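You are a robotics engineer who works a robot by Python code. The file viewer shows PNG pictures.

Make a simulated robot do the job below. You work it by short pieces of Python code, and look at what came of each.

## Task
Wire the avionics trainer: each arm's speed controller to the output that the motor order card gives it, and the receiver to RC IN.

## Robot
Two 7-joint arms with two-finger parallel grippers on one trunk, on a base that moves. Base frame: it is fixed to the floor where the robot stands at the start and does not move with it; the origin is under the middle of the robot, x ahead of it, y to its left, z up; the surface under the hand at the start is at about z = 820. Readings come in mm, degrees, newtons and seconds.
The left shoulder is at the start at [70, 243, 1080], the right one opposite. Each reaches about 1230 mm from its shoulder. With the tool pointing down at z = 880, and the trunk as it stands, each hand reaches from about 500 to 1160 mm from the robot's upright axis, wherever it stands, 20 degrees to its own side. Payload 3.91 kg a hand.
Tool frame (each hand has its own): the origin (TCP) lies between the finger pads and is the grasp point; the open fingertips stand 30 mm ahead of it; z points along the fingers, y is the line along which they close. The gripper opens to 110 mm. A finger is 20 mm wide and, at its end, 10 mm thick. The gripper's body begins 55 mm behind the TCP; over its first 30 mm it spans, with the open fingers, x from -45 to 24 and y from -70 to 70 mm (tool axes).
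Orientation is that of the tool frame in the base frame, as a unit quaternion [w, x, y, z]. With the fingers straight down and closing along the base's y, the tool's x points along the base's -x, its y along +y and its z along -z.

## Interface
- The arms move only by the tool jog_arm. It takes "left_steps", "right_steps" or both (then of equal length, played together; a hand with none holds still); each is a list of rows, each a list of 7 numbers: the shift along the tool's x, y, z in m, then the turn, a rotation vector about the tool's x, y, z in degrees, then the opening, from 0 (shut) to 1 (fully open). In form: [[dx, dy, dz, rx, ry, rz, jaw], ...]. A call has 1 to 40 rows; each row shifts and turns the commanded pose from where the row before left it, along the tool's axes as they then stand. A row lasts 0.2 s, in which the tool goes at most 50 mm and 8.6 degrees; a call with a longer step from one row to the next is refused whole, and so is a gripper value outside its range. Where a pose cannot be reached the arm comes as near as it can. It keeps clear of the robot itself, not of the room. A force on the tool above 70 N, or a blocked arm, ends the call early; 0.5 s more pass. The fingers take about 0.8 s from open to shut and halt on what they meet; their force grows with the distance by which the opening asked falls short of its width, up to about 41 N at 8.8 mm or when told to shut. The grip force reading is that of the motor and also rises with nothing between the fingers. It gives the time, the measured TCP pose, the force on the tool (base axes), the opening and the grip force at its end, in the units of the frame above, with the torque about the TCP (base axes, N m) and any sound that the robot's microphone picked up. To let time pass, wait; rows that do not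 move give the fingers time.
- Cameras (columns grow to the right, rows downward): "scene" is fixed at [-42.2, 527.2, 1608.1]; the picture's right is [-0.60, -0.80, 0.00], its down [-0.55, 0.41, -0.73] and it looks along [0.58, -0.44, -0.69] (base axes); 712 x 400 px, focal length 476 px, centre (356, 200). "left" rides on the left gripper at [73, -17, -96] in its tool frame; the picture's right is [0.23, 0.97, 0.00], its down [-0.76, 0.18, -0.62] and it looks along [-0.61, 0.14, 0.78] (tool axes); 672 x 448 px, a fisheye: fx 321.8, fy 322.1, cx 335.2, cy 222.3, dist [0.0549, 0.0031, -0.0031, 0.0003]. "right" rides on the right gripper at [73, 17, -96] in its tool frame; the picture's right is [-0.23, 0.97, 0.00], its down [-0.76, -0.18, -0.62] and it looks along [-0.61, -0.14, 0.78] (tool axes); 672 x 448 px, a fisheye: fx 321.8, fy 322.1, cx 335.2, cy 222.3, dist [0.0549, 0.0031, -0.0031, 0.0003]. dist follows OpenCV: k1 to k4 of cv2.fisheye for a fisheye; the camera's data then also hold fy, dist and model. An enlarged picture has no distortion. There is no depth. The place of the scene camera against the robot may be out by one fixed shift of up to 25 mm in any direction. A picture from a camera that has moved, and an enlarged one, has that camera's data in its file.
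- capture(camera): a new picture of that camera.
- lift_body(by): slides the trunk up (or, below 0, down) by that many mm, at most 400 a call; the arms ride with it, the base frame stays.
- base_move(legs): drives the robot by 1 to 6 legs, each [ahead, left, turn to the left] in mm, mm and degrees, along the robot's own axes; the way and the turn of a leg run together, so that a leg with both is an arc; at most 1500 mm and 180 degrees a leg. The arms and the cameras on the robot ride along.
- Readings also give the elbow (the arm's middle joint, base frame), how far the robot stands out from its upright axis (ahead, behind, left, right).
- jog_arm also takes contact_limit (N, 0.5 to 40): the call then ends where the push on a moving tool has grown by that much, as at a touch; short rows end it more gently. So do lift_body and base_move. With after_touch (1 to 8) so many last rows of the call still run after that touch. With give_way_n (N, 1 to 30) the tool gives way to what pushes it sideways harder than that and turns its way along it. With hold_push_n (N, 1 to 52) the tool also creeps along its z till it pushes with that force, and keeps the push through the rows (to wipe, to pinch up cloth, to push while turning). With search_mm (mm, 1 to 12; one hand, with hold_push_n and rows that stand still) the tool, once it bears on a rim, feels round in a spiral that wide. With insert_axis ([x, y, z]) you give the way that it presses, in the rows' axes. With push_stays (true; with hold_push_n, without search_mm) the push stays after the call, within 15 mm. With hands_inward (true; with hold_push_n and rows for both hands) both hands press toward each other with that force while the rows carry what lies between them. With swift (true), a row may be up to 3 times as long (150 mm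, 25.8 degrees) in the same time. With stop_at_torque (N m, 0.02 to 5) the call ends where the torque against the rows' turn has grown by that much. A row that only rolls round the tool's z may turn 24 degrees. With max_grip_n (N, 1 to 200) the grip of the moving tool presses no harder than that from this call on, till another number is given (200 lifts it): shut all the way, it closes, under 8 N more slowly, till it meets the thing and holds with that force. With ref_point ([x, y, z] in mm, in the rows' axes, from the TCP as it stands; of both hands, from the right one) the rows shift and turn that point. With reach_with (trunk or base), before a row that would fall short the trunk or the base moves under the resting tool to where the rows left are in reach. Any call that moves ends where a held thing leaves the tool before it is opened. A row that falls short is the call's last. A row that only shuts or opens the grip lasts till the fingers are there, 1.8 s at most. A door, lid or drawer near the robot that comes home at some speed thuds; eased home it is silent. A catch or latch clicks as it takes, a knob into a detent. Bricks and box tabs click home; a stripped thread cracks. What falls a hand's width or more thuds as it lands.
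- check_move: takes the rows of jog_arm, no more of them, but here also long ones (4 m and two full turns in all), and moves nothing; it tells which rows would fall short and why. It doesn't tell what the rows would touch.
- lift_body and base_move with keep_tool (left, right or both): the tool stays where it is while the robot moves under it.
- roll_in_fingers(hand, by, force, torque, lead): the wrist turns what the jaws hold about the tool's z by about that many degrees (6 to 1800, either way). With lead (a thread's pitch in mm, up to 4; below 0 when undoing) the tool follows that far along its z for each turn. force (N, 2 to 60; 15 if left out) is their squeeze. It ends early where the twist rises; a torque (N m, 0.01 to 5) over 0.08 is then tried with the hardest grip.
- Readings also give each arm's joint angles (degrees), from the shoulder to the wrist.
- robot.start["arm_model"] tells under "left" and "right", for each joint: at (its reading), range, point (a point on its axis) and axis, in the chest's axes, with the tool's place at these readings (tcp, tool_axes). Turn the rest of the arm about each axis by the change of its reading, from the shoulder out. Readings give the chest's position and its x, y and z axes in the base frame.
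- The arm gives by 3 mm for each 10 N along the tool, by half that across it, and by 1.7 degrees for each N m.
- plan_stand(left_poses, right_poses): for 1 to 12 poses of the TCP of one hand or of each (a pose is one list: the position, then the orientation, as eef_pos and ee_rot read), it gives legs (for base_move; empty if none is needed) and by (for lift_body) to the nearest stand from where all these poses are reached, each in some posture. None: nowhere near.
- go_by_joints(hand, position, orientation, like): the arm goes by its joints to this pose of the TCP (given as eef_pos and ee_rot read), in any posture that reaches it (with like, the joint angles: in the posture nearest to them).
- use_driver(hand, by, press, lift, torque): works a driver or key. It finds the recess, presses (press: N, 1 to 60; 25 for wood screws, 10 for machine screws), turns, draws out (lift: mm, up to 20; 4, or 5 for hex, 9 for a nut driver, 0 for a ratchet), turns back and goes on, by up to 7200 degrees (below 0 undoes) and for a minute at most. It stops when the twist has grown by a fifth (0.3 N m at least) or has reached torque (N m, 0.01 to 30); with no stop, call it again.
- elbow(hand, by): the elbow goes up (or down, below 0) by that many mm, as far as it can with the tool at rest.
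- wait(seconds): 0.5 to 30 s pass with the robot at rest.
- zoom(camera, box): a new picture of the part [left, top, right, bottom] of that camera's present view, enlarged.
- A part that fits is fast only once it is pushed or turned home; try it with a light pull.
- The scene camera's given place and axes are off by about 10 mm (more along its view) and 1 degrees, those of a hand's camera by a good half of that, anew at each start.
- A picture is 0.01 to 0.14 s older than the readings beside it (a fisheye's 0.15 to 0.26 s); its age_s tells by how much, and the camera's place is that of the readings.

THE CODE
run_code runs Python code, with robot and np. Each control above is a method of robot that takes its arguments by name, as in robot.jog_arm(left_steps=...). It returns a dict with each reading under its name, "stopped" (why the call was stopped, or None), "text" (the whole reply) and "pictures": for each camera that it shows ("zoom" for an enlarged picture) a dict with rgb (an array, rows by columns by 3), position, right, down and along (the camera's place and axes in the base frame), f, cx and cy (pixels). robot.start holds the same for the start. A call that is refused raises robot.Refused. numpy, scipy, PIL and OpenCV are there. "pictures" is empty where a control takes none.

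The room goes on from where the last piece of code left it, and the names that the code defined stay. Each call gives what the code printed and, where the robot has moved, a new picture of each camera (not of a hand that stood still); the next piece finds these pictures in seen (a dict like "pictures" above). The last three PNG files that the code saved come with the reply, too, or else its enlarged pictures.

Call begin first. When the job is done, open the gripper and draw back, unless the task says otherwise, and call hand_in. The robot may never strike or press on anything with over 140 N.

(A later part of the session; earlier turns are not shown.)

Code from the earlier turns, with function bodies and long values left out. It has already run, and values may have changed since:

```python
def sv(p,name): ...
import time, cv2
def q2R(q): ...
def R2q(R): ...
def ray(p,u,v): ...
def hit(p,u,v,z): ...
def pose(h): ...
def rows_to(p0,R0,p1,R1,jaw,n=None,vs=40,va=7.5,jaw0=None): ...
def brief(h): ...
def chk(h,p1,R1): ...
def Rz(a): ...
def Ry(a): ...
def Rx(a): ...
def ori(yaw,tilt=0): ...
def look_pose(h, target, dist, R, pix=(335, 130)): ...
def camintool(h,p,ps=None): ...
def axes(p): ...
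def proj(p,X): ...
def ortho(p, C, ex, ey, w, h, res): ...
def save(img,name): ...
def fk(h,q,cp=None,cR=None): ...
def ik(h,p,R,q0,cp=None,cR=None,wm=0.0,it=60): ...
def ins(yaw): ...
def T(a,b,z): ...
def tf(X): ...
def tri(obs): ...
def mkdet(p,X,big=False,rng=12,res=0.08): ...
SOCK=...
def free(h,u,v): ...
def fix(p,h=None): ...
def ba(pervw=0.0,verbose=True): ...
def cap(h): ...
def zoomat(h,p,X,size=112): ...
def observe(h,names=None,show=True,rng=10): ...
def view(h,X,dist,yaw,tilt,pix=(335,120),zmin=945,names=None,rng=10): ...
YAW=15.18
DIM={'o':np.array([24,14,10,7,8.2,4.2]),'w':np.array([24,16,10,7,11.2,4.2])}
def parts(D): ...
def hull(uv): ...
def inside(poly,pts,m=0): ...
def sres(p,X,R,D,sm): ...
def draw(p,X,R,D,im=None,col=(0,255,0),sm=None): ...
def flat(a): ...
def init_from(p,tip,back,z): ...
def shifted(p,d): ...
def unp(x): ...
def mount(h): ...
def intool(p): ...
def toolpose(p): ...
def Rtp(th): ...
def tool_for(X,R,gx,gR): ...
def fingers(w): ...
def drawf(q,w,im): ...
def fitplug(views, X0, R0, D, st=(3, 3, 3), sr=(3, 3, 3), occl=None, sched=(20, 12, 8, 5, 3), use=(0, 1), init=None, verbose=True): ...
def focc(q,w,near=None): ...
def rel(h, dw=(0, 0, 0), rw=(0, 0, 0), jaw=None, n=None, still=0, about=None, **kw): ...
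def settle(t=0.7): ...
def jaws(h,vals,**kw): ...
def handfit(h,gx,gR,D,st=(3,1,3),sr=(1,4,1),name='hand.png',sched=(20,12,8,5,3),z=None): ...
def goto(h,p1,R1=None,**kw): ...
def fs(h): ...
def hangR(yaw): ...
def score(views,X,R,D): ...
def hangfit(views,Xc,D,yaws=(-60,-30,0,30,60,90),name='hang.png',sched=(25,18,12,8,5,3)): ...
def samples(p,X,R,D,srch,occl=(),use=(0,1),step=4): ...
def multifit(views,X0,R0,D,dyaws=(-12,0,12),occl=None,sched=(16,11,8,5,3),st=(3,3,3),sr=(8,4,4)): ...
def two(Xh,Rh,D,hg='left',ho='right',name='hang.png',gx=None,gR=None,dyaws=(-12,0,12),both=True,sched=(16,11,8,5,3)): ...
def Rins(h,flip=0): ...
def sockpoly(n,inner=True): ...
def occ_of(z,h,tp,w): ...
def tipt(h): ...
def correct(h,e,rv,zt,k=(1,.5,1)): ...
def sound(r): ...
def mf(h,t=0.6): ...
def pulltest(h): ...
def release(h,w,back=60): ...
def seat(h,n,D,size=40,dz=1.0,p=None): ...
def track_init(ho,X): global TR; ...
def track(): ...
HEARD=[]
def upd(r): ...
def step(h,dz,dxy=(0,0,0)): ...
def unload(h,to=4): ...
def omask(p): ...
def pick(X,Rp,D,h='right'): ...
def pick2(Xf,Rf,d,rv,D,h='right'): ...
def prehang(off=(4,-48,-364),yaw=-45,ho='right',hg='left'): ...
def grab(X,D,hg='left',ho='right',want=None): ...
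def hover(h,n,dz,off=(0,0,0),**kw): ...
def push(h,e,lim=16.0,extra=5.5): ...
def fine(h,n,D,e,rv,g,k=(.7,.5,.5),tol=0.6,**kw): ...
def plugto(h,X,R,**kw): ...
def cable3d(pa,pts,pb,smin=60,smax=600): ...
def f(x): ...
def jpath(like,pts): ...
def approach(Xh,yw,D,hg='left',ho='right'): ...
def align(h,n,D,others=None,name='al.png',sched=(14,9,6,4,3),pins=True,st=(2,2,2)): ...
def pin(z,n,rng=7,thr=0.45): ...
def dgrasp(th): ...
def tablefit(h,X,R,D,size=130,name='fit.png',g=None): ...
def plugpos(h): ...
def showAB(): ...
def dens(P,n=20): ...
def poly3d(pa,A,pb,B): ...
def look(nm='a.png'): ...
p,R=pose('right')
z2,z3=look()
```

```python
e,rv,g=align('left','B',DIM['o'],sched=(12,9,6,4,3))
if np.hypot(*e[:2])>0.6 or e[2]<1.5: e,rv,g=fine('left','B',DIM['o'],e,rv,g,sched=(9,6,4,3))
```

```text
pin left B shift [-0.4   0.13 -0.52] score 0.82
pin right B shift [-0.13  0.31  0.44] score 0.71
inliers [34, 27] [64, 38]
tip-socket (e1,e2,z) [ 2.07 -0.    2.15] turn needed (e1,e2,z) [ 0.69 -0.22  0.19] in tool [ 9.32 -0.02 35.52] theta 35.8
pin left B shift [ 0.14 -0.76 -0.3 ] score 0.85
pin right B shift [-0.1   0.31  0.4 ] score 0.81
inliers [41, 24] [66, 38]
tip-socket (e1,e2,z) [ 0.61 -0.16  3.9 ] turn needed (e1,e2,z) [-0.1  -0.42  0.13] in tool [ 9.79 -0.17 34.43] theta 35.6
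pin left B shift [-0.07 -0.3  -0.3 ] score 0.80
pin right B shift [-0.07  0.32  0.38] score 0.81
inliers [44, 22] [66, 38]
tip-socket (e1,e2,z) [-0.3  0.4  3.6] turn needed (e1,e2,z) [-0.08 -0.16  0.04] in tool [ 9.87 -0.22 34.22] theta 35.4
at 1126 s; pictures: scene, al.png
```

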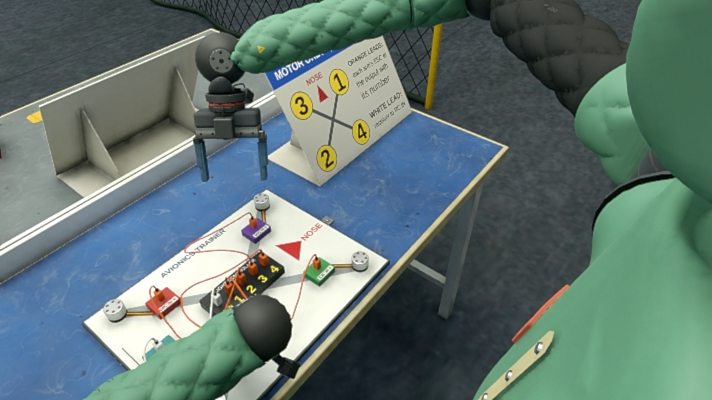

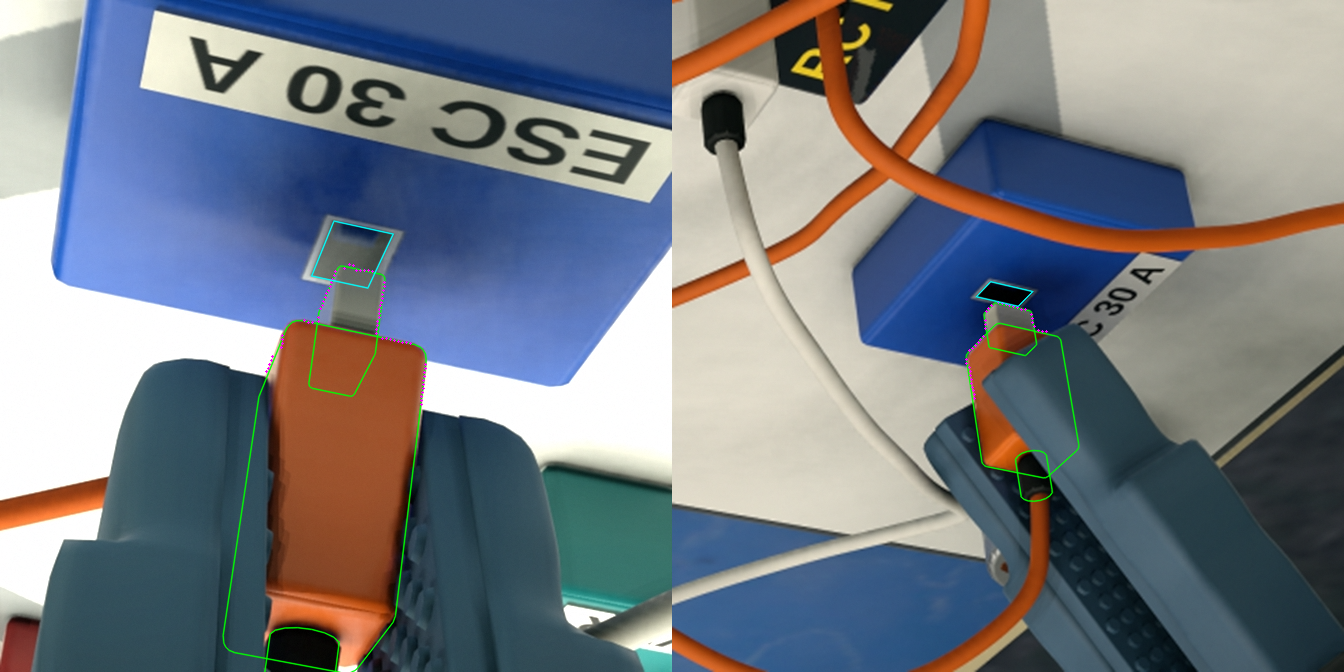

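```python
ok=push('left',e);print(ok);brief('left')
z3=zoomat('right',cap('right'),SOCK['B']+[0,0,12],64);z2=zoomat('left',cap('left'),SOCK['B']+[0,0,12],112);save(np.hstack([z2['rgb'],z3['rgb']]),'b.png');print(tf(plugpos('left')-SOCK['B']))
```

```text
>> heard: snap
push None [(1130.7, 'heard: snap')] sank 10.4 of 10.6 F [-0.55  0.57 14.8 ]
True
left p [406.8 468.7 884.4] z [ 0.56  0.15 -0.81] y [-0.26  0.97  0.  ] F [-2.2, -0.5, 14.4] w 10.7 gf 37.1 J [68.8, 40.5, -102.3, 133.9, 24.3, -89.1, 99.9] el [193.0, 920.5, 1121.5] t 1131.3 stop: None
[-0.14  1.35  1.14]
at 1131 s; pictures: scene, left, b.png
```

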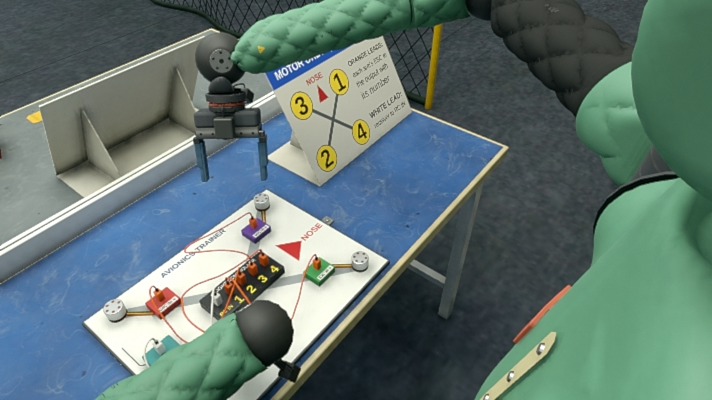

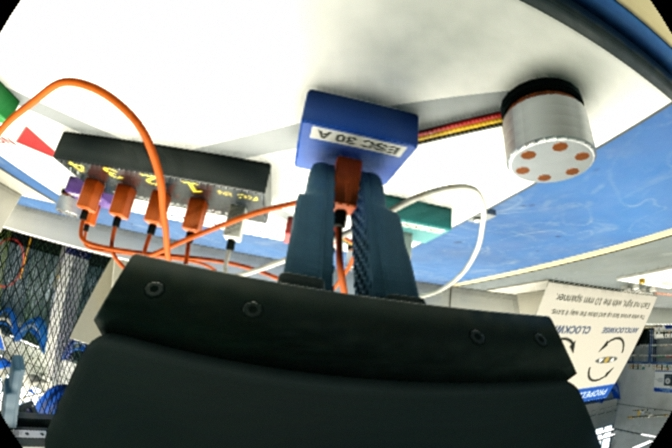

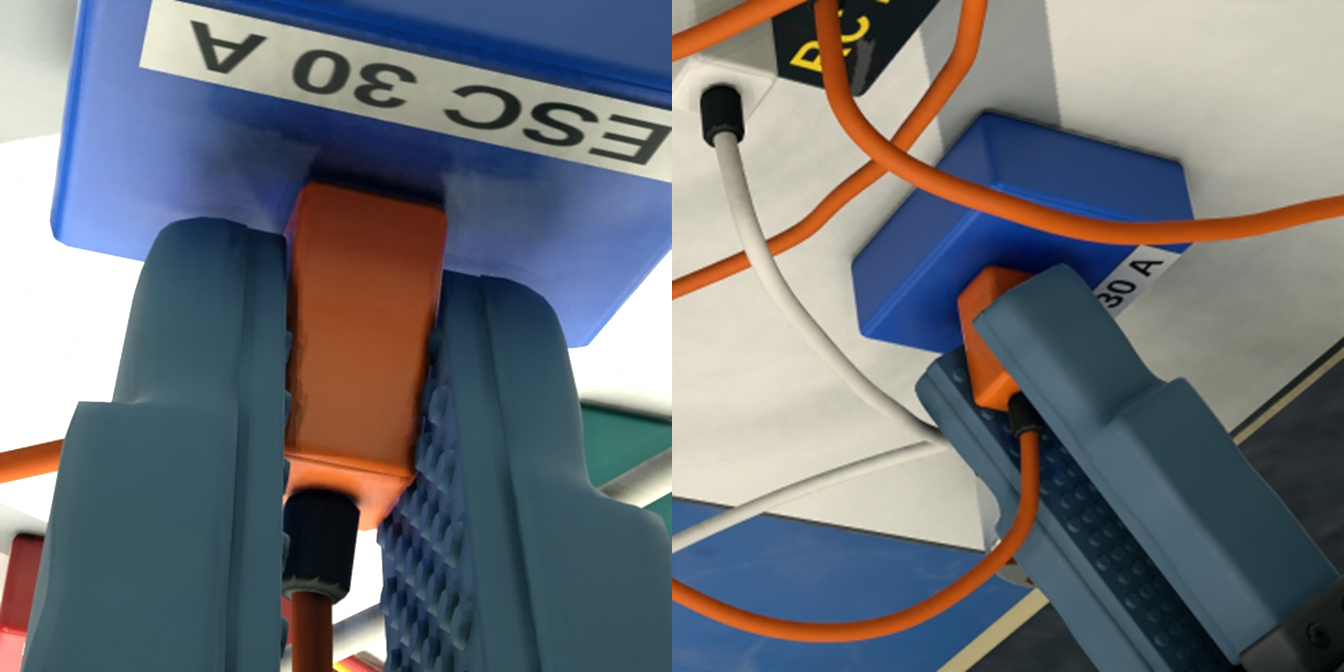

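```python
unload('left');release('left',0.19,55);settle(.5);look('a.png')
p,R=pose('left');goto('left',p+T(0,10,70),R,vs=10);settle(1);look('b.png');print(HEARD[-3:])
```

```text
dz 3.0 z 884.4 F [-1.76 -0.94  5.39] 
left p [374.5 460.7 927.1] z [ 0.56  0.16 -0.81] y [-0.26  0.97  0.01] F [-0.7, 0.0, 1.0] w 21.7 gf 0.0 J [71.0, 40.5, -101.1, 140.1, 27.4, -94.6, 101.8] el [197.9, 922.8, 1131.2] t 1137.9 stop: None
   err [-3.39  1.07 -2.22] [ 0.1  -0.72 -0.  ]
left p [373.2 470.4 996.2] z [ 0.56  0.16 -0.81] y [-0.26  0.97  0.01] F [-0.5, -0.8, -0.5] w 21.7 gf 0.0 J [76.1, 42.0, -96.4, 143.7, 35.8, -97.0, 100.8] el [200.4, 935.9, 1173.2] t 1140.7 stop: None
   err [ 1.42  0.05 -0.8 ] [0. 0. 0.]
[(932.0, 'heard: snap'), (1087.9, 'heard: snap'), (1130.7, 'heard: snap')]
at 1142 s; pictures: scene, left, a.png, b.png
```

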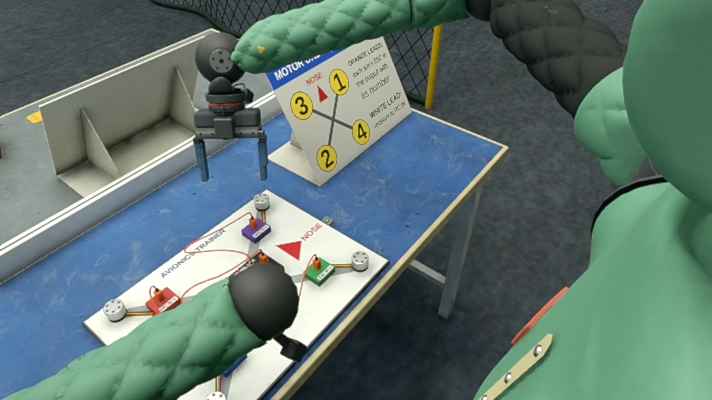

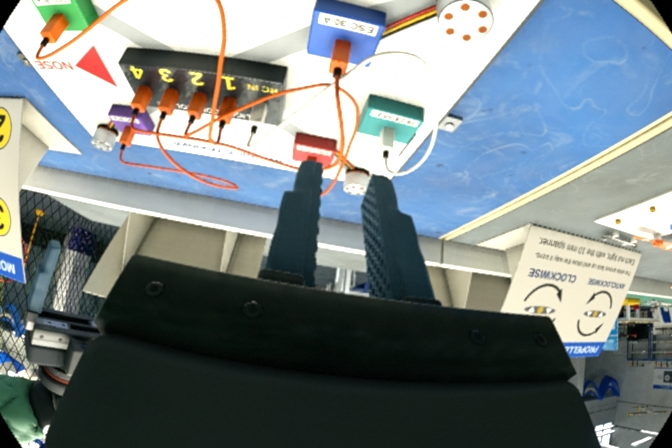

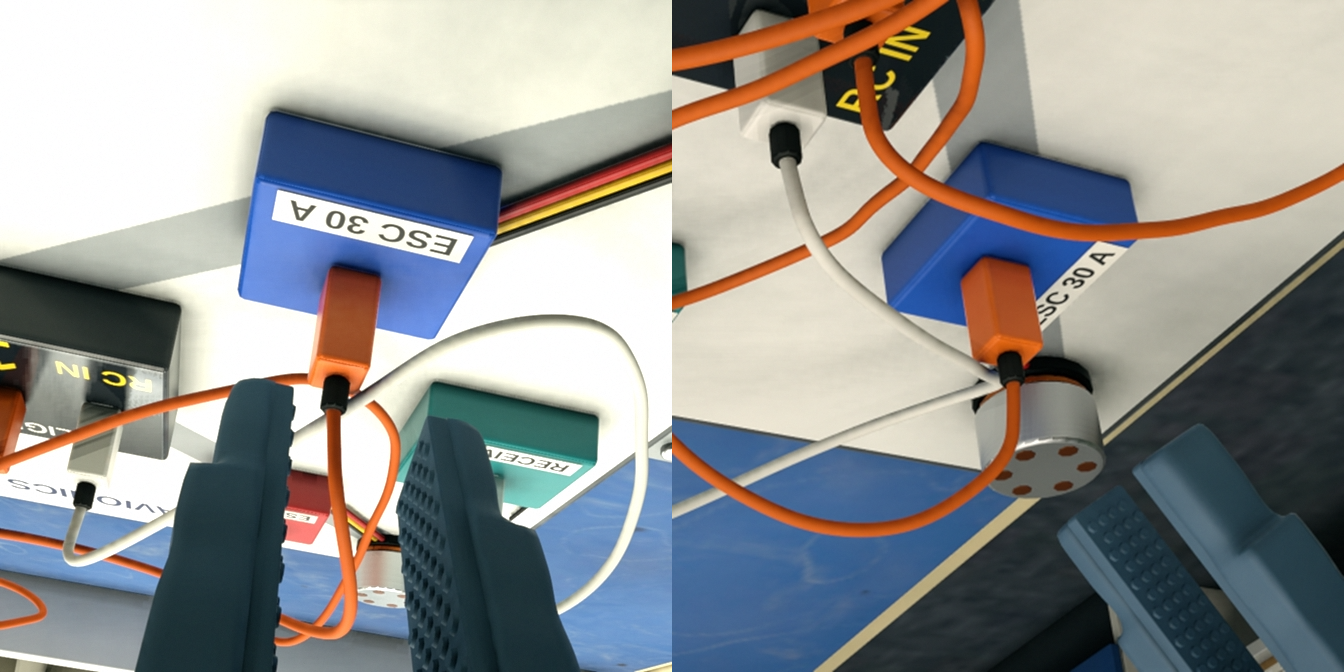

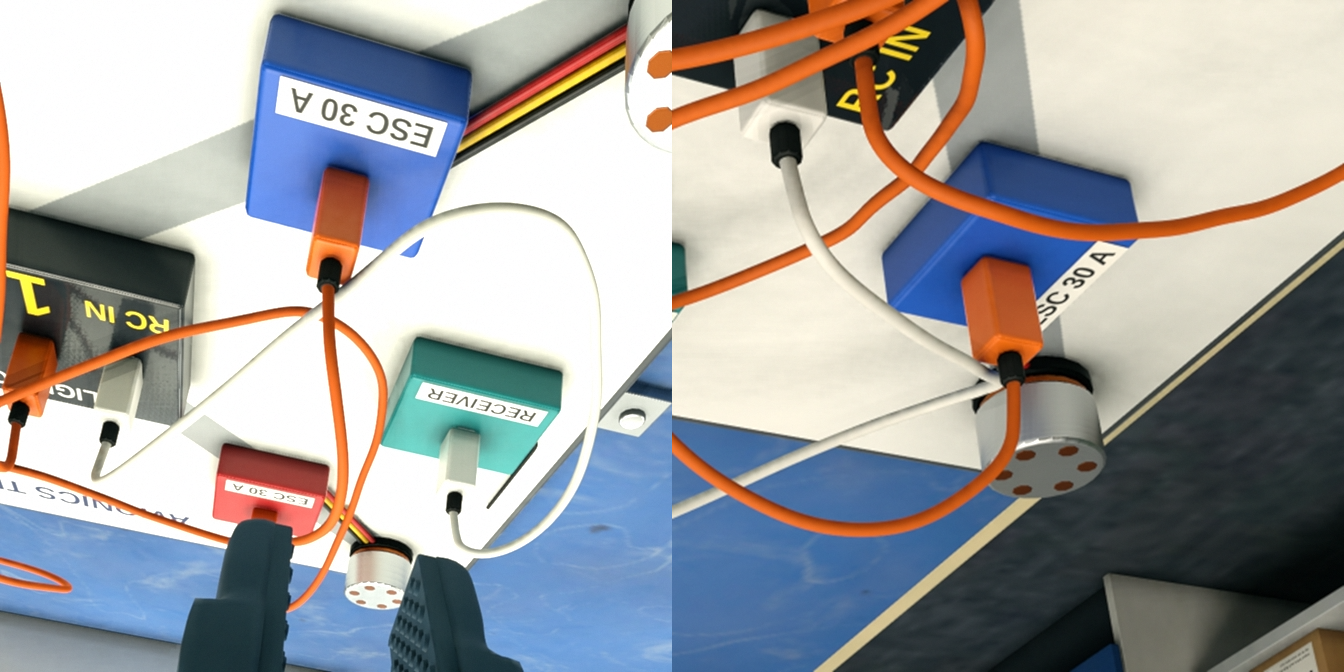

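```python
def sheet(items,name,size=40):
    ims=[]
    for h,n in items:
        Dn=DIM['w'] if n in('rc','rx') else DIM['o']
        raw,ov=seat(h,n,Dn,size=size);im=cv2.resize(raw[::-1,::-1].copy(),(448,448),interpolation=cv2.INTER_AREA)
        cv2.putText(im,n,(8,34),cv2.FONT_HERSHEY_SIMPLEX,1.1,(255,0,255),2);ims.append(im)
    while len(ims)%3: ims.append(np.zeros_like(ims[0]))
    save(np.vstack([np.hstack(ims[i:i+3]) for i in range(0,len(ims),3)]),name)
sheet([('left','B'),('left','rx'),('left','rc')],'a.png')
goto('left',T(530,300,1010),ori(YAW-5,30),jaw=0.9,vs=12)
goto('left',T(545,215,1000),ori(YAW-5,30),jaw=0.9,vs=12);settle()
sheet([('left',n) for n in ('o1','o2','o3','o4','P','R')],'b.png',size=36)
```

```text
fit dx [-0.57 -0.29  0.4   0.51 -0.7   0.28] sd [0.56 0.49 0.03 0.23 0.14 0.48] n [156] med 0.46
B front face - socket [-0.29 -0.4   1.57]
fit dx [ 0.27  0.01  0.48  0.15  0.22 -0.06] sd [0.5  0.61 0.19 0.32 0.27 0.47] n [95] med 0.38
rx front face - socket [ 0.01 -0.48  0.73]
fit dx [-0.03 -0.5  -0.29 -0.71  0.31  0.16] sd [0.4  0.58 0.11 0.33 0.19 0.47] n [108] med 0.40
rc front face - socket [-0.5   0.29  1.03]
left p [ 434.2  426.7 1010. ] z [ 0.49  0.09 -0.87] y [-0.18  0.98  0.  ] F [0.3, 0.7, -0.5] w 99.1 gf 0.1 J [78.0, 36.3, -92.5, 135.3, 45.9, -92.6, 93.9] el [245.7, 901.8, 1185.3] t 1143.7 stop: None
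   err [ 1.25 -1.61  0.  ] [-0.01  0.08  0.04]
left p [468.  349.4 999.4] z [ 0.49  0.09 -0.87] y [-0.18  0.98  0.  ] F [-0.8, -0.5, -0.1] w 99.1 gf 0.1 J [77.2, 26.1, -92.6, 128.3, 45.6, -94.6, 96.4] el [306.8, 827.9, 1172.8] t 1146.4 stop: None
   err [-1.69 -0.81 -0.6 ] [-0.01  0.08  0.04]
fit dx [-0.9  -1.02 -0.32  1.05  0.08  0.08] sd [0.54 0.51 0.13 0.31 0.23 0.45] n [121] med 0.67
o1 front face - socket [-1.02  0.32  1.9 ]
fit dx [-0.65 -0.87 -0.46  0.79 -0.97  0.23] sd [0.63 0.59 0.08 0.33 0.22 0.48] n [130] med 1.05
o2 front face - socket [-0.87  0.46  1.65]
fit dx [-0.01 -0.34 -1.14 -0.45  0.86  0.08] sd [0.61 0.57 0.04 0.31 0.17 0.5 ] n [127] med 0.77
o3 front face - socket [-0.34  1.14  1.01]
fit dx [ 0.45 -0.45 -0.64 -0.52  0.42  0.01] sd [0.49 0.48 0.13 0.36 0.19 0.43] n [147] med 0.60
o4 front face - socket [-0.45  0.64  0.55]
fit dx [ 0.61  0.11 -0.89 -0.18  0.13 -0.03] sd [0.48 0.61 0.22 0.35 0.3  0.48] n [73] med 0.17
P front face - socket [0.11 0.89 0.39]
fit dx [ 0.49 -0.27 -0.63 -0.21 -0.07 -0.09] sd [0.44 0.6  0.32 0.49 0.33 0.45] n [71] med 1.19
R front face - socket [-0.27  0.63  0.51]
at 1147 s; pictures: scene, left, a.png, b.png
```

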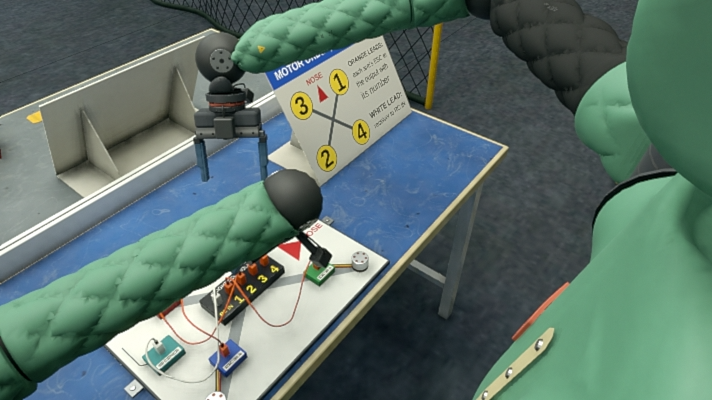

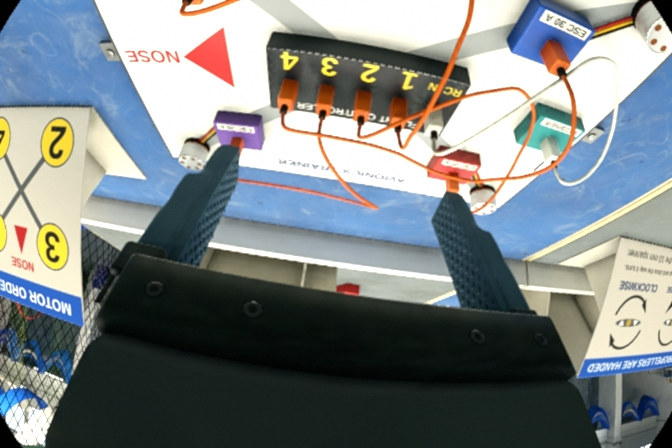

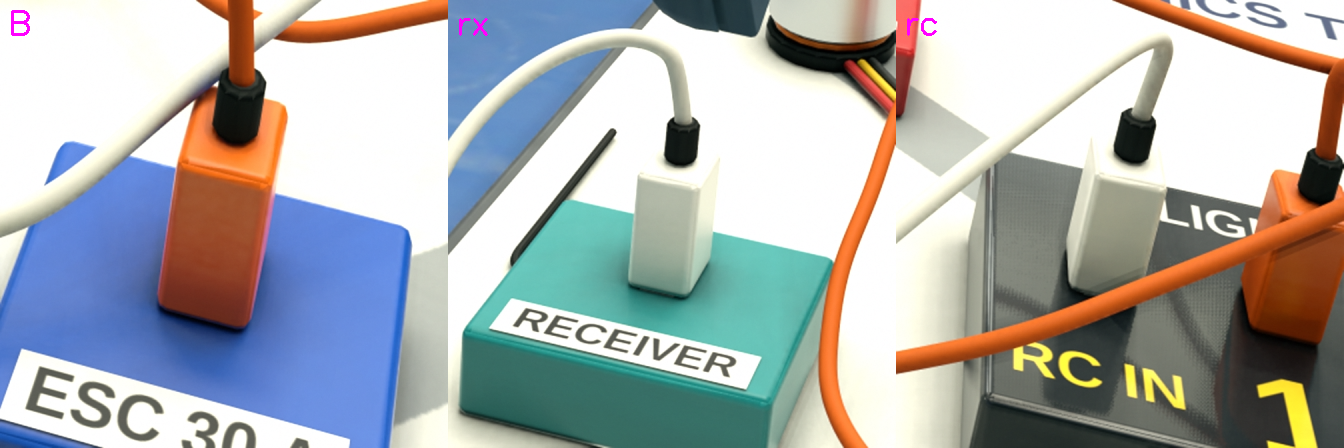

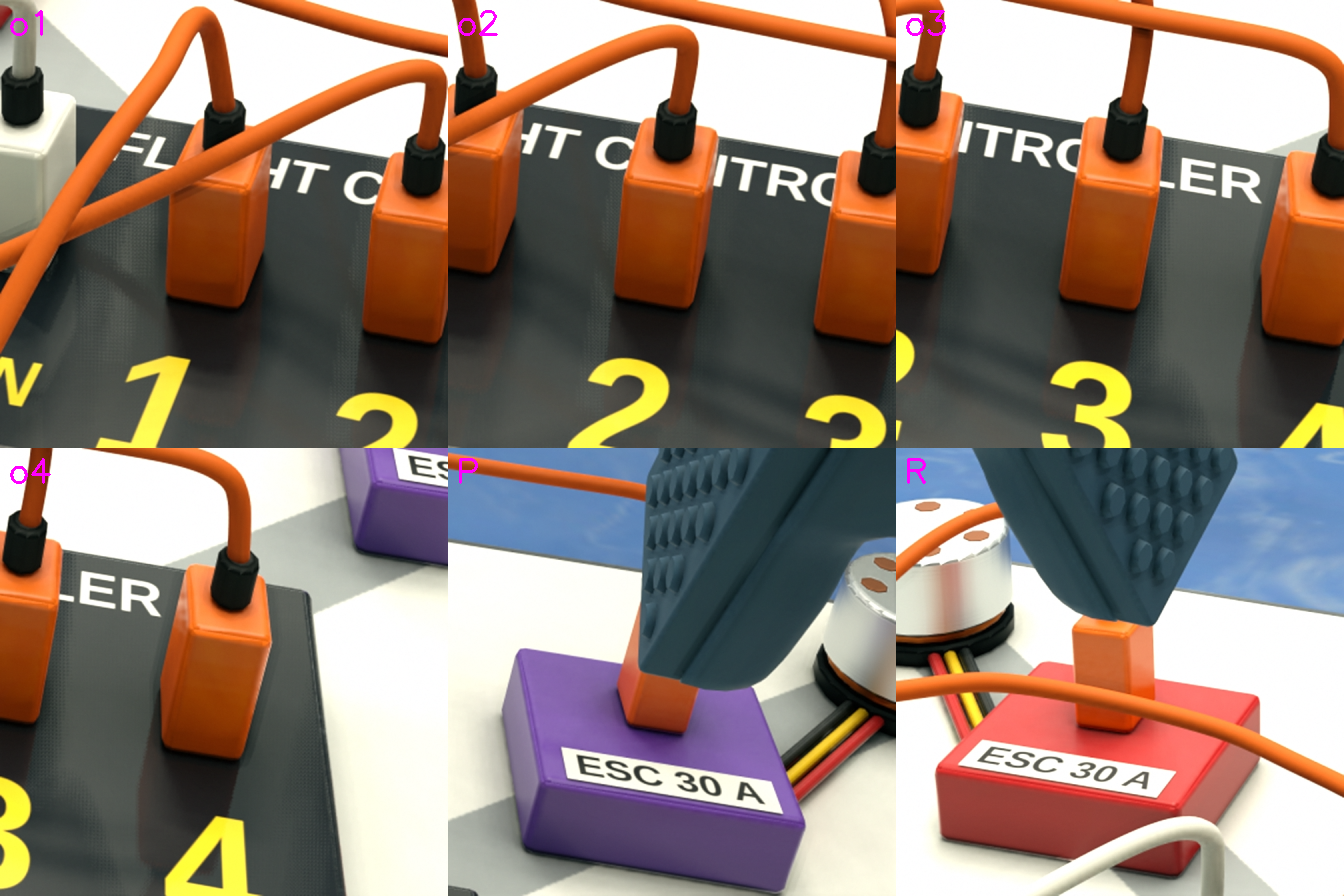

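```python
goto('left',T(540,400,1100),ori(YAW-30,20),jaw=1.0,vs=20)
goto('left',T(500,560,1130),ori(YAW-55,15),jaw=1.0,vs=20)
goto('right',T(625,110,1010),ori(YAW+100,25),jaw=1.0,vs=15);settle()
sheet([('right',n) for n in ('G','P','o4','R','B','rx')],'a.png',size=36)
goto('right',T(620,300,1150),ori(YAW+100,-5),jaw=1.0,vs=15);settle()
z=zoomat('right',cap('right'),T(615,250,850),400);save(z['rgb'],'b.png')
```

```text
left p [ 416.2  528.2 1099.7] z [ 0.33 -0.09 -0.94] y [ 0.25  0.97 -0.  ] F [0.6, 1.4, 0.5] w 109.8 gf 0.1 J [86.7, 52.8, -85.2, 136.2, 73.5, -81.1, 54.8] el [128.6, 991.7, 1259.5] t 1150.3 stop: None
   err [-0.22  0.76 -0.3 ] [-0.11  0.16  0.33]
left p [ 336.4  672.7 1130.1] z [ 0.2  -0.16 -0.97] y [0.65 0.76 0.  ] F [0.6, -0.3, 0.3] w 109.8 gf 0.1 J [85.5, 74.4, -80.3, 137.5, 90.3, -79.6, 8.3] el [-66.9, 1046.5, 1279.2] t 1152.7 stop: None
   err [0.48 1.31 0.1 ] [ 0.22 -0.01 -0.39]
right p [ 576.4  268.9 1011.6] z [-0.18  0.38 -0.91] y [-0.9  -0.43  0.  ] F [1.2, 0.0, -0.3] w 109.9 gf 0.1 J [92.3, 53.7, -103.7, 115.5, -76.5, 59.8, 135.0] el [454.2, -271.4, 1290.6] t 1155.2 stop: None
   err [ 2.01 -0.92  1.6 ] [-0.14 -0.03  0.08]
fit dx [ 0.65  0.83 -0.03 -0.5  -0.2   0.13] sd [0.33 0.16 0.15 0.38 0.17 0.17] n [182] med 0.36
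G front face - socket [0.83 0.03 0.35]
fit dx [ 2.84  0.4  -0.96 -0.06 -0.66  0.79] sd [0.45 0.15 0.2  0.19 0.17 0.19] n [214] med 0.20
P front face - socket [ 0.4   0.96 -1.84]
fit dx [ 0.61  0.    0.39 -0.28 -0.07  0.35] sd [0.47 0.03 0.36 0.26 0.36 0.13] n [143] med 0.24
o4 front face - socket [ 0.   -0.39  0.39]
fit dx [ 1.56 -0.48 -0.35  0.16 -0.02  0.23] sd [0.38 0.16 0.63 0.44 0.49 0.31] n [70] med 0.39
R front face - socket [-0.48  0.35 -0.56]
fit dx [ 1.51  0.19 -0.26 -0.25 -0.01 -0.07] sd [0.37 0.2  0.64 0.44 0.49 0.35] n [74] med 0.47
B front face - socket [ 0.19  0.26 -0.51]
fit dx [1.27 0.1  0.09 0.19 0.02 0.11] sd [0.37 0.08 0.68 0.4  0.5  0.31] n [61] med 0.28
rx front face - socket [ 0.1  -0.09 -0.27]
right p [ 517.5  449.7 1149. ] z [ 0.04 -0.08 -1.  ] y [-0.91 -0.42 -0.  ] F [-0.7, -0.1, -0.4] w 109.9 gf 0.1 J [109.0, 25.4, -104.8, 111.4, -78.2, 82.6, 162.1] el [522.9, -32.6, 1439.2] t 1159.6 stop: None
   err [-2.31 -2.18 -1.  ] [ 0.12 -0.1  -0.07]
at 1160 s; pictures: scene, right, left, a.png, b.png
```

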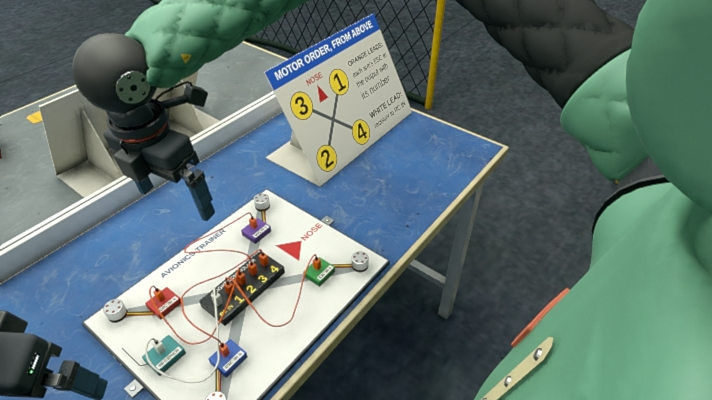

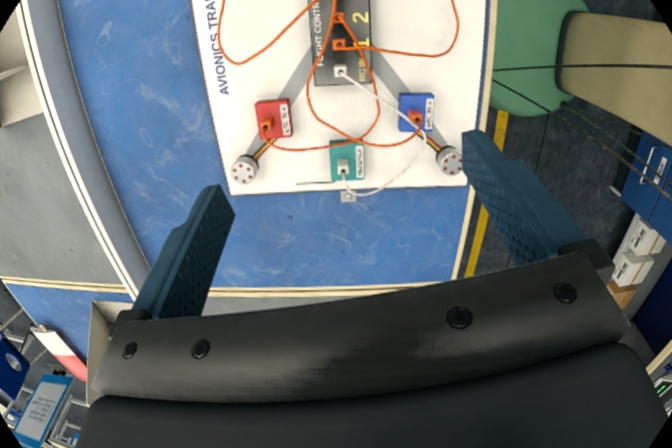

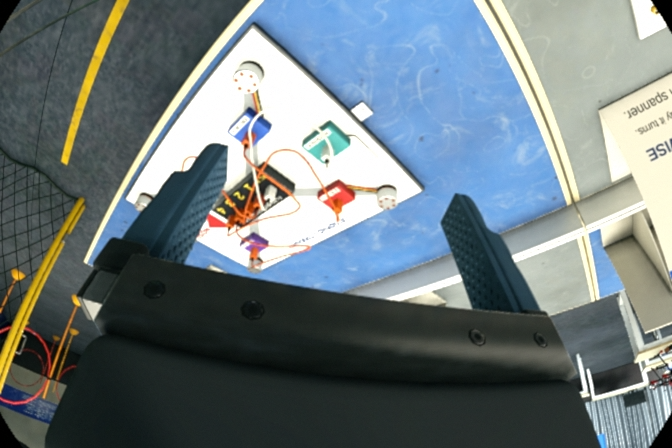

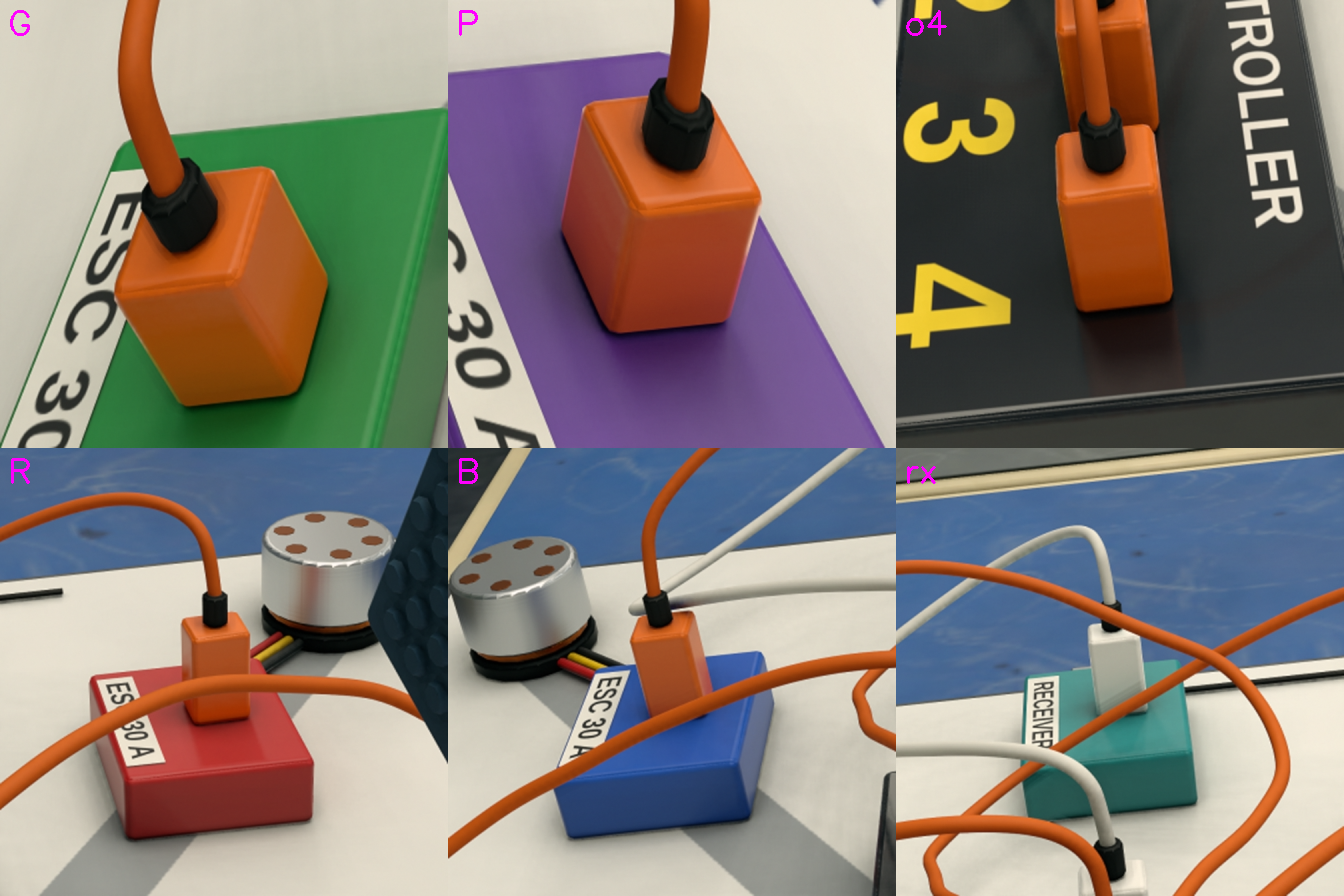

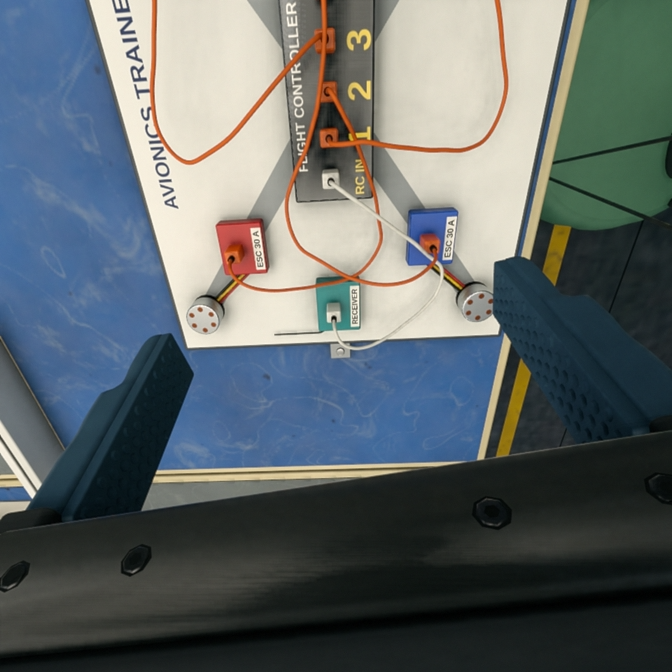

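```python
goto('right',T(600,80,1050),ori(YAW+95,25),jaw=0.5,vs=20)
goto('right',T(600,20,945),ori(YAW+92,42),jaw=0.5,vs=12);settle()
sheet([('right',n) for n in ('G','P','o4')],'a.png',size=30)
```

```text
right p [ 557.1  235.7 1049.6] z [-0.15  0.4  -0.91] y [-0.94 -0.35  0.01] F [0.6, 0.7, -0.1] w 55.2 gf 0.1 J [94.4, 58.7, -102.7, 120.2, -77.0, 60.9, 140.7] el [422.4, -312.8, 1307.9] t 1163.4 stop: None
   err [-1.02  1.38 -0.4 ] [-0.    0.33  0.16]
right p [575.5 175.9 945.6] z [-0.2   0.64 -0.75] y [-0.95 -0.3  -0.  ] F [-0.9, 0.0, -0.4] w 55.2 gf 0.1 J [82.3, 66.4, -101.9, 114.9, -64.1, 47.0, 118.4] el [371.2, -363.9, 1237.0] t 1166.7 stop: None
   err [ 1.67 -0.51  0.6 ] [-0.22 -0.25  0.17]
fit dx [ 2.78  0.1  -1.13 -0.58  0.07  0.26] sd [0.16 0.1  0.3  0.29 0.46 0.18] n [173] med 0.31
G front face - socket [ 0.1   1.13 -1.78]
fit dx [ 2.79  1.41 -0.84  0.14  0.04 -0.18] sd [0.18 0.18 0.34 0.42 0.38 0.25] n [160] med 0.34
P front face - socket [ 1.41  0.84 -1.79]
fit dx [ 1.92  0.35 -0.05 -0.18 -0.08  0.34] sd [0.19 0.06 0.51 0.31 0.49 0.18] n [118] med 0.35
o4 front face - socket [ 0.35  0.05 -0.92]
at 1167 s; pictures: scene, right, a.png
```

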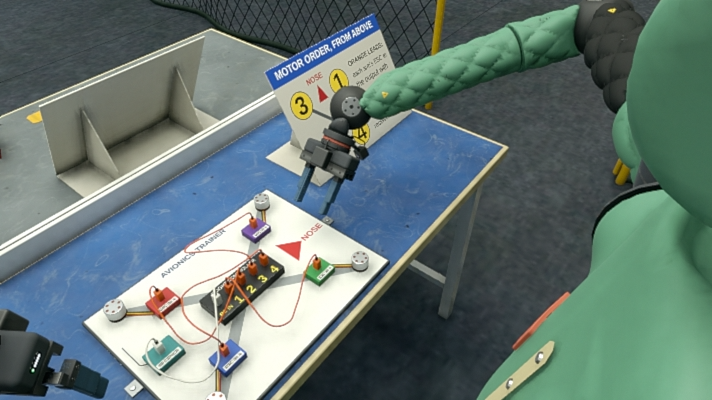

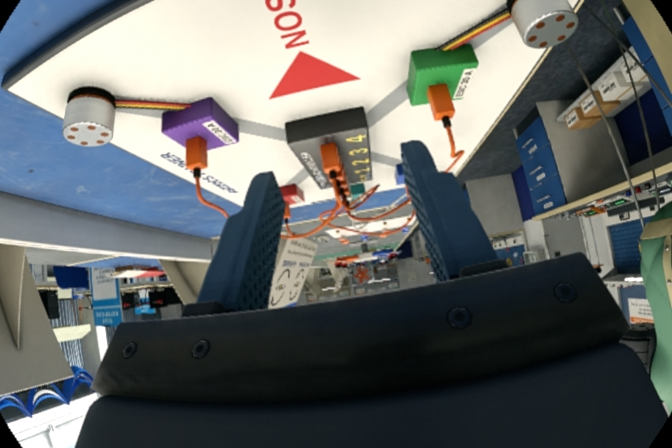

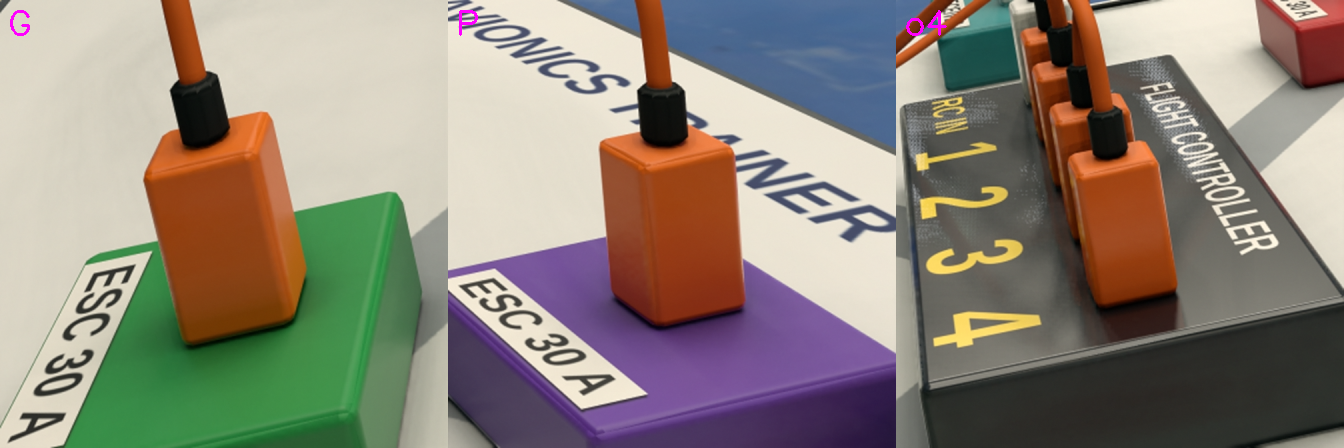

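```python
goto('right',T(580,30,1060),ori(YAW+95,25),jaw=1.0,vs=15)
goto('right',T(580,120,1200),ori(YAW+100,8),jaw=1.0,vs=20)
settle(8);brief('right');brief('left');print(HEARD[-4:])
z=zoomat('scene',cap('scene'),T(615,240,860),260);save(z['rgb'],'a.png')
z=zoomat('right',cap('right'),T(615,240,860),300);save(z['rgb'],'b.png')
```

```text
right p [ 552.5  179.2 1059.2] z [-0.15  0.4  -0.9 ] y [-0.94 -0.34  0.  ] F [-0.6, 1.0, 0.1] w 110.0 gf 0.1 J [98.2, 65.2, -103.8, 122.4, -73.4, 63.3, 136.4] el [382.4, -356.1, 1297.2] t 1169.6 stop: None
   err [ 0.59 -1.63 -0.8 ] [ 0.33  0.3  -0.19]
right p [ 527.2  270.5 1200.4] z [-0.06  0.13 -0.99] y [-0.91 -0.42 -0.  ] F [0.2, -0.9, 0.2] w 110.0 gf 0.2 J [111.2, 50.2, -101.1, 122.1, -72.3, 80.3, 149.8] el [448.1, -252.6, 1406.5] t 1172.0 stop: None
   err [-1.14  2.81  0.4 ] [-0.01 -0.11 -0.31]
right p [ 527.7  270.4 1200.9] z [-0.06  0.13 -0.99] y [-0.91 -0.42 -0.  ] F [0.4, 1.0, 0.6] w 110.0 gf 0.0 J [111.2, 50.1, -101.1, 122.1, -72.3, 80.3, 149.8] el [449.0, -252.5, 1410.9] t 1180.0 stop: None
left p [ 337.3  674.  1130.4] z [ 0.2  -0.17 -0.97] y [0.64 0.76 0.  ] F [-1.2, 0.4, -0.3] w 109.8 gf 0.0 J [87.0, 74.5, -81.0, 137.3, 91.3, -79.8, 8.1] el [-69.1, 1047.3, 1273.0] t 1180.0 stop: None
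[(897.5, 'heard: snap'), (932.0, 'heard: snap'), (1087.9, 'heard: snap'), (1130.7, 'heard: snap')]
at 1180 s; pictures: scene, right, a.png, b.png
```

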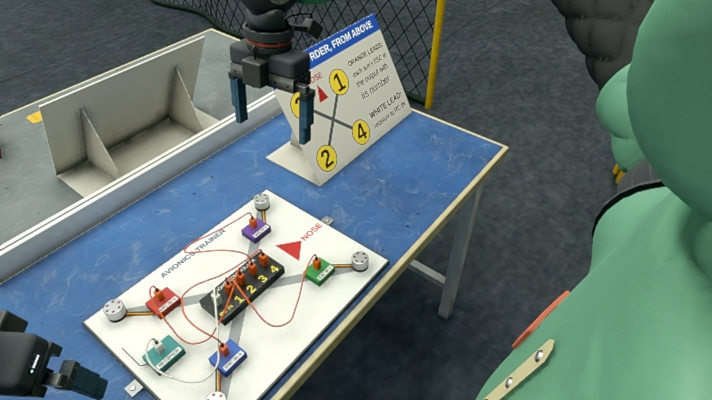

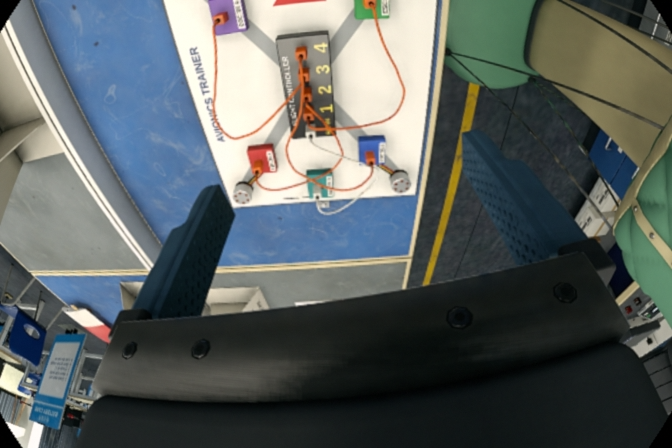

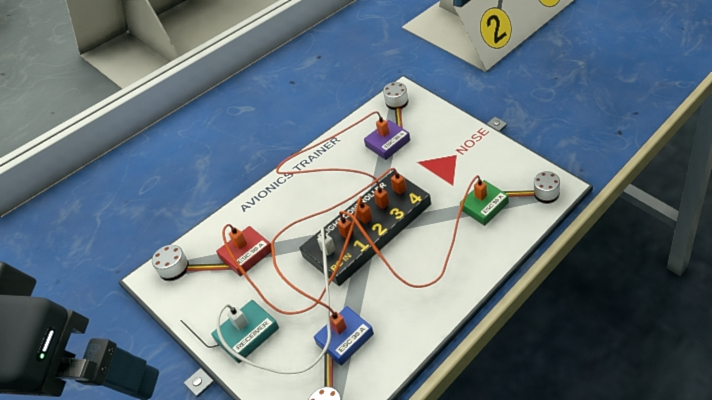

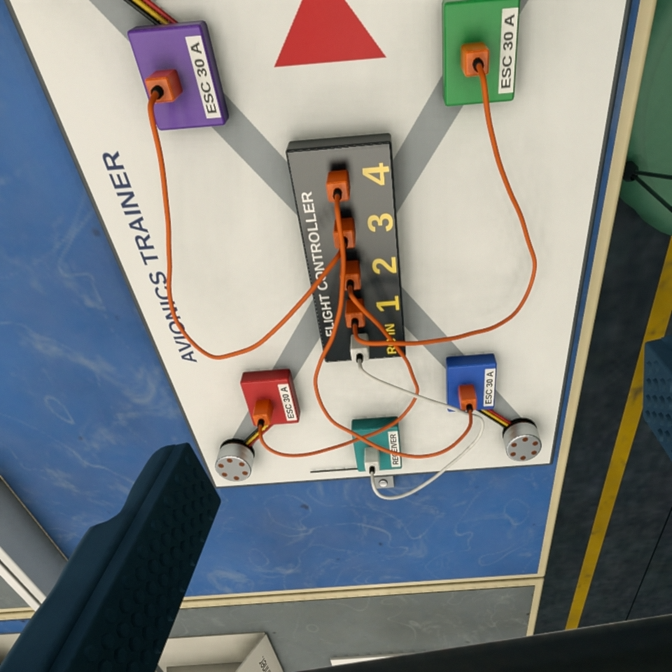

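Request:
hand_in()

```text
Handed in.
```

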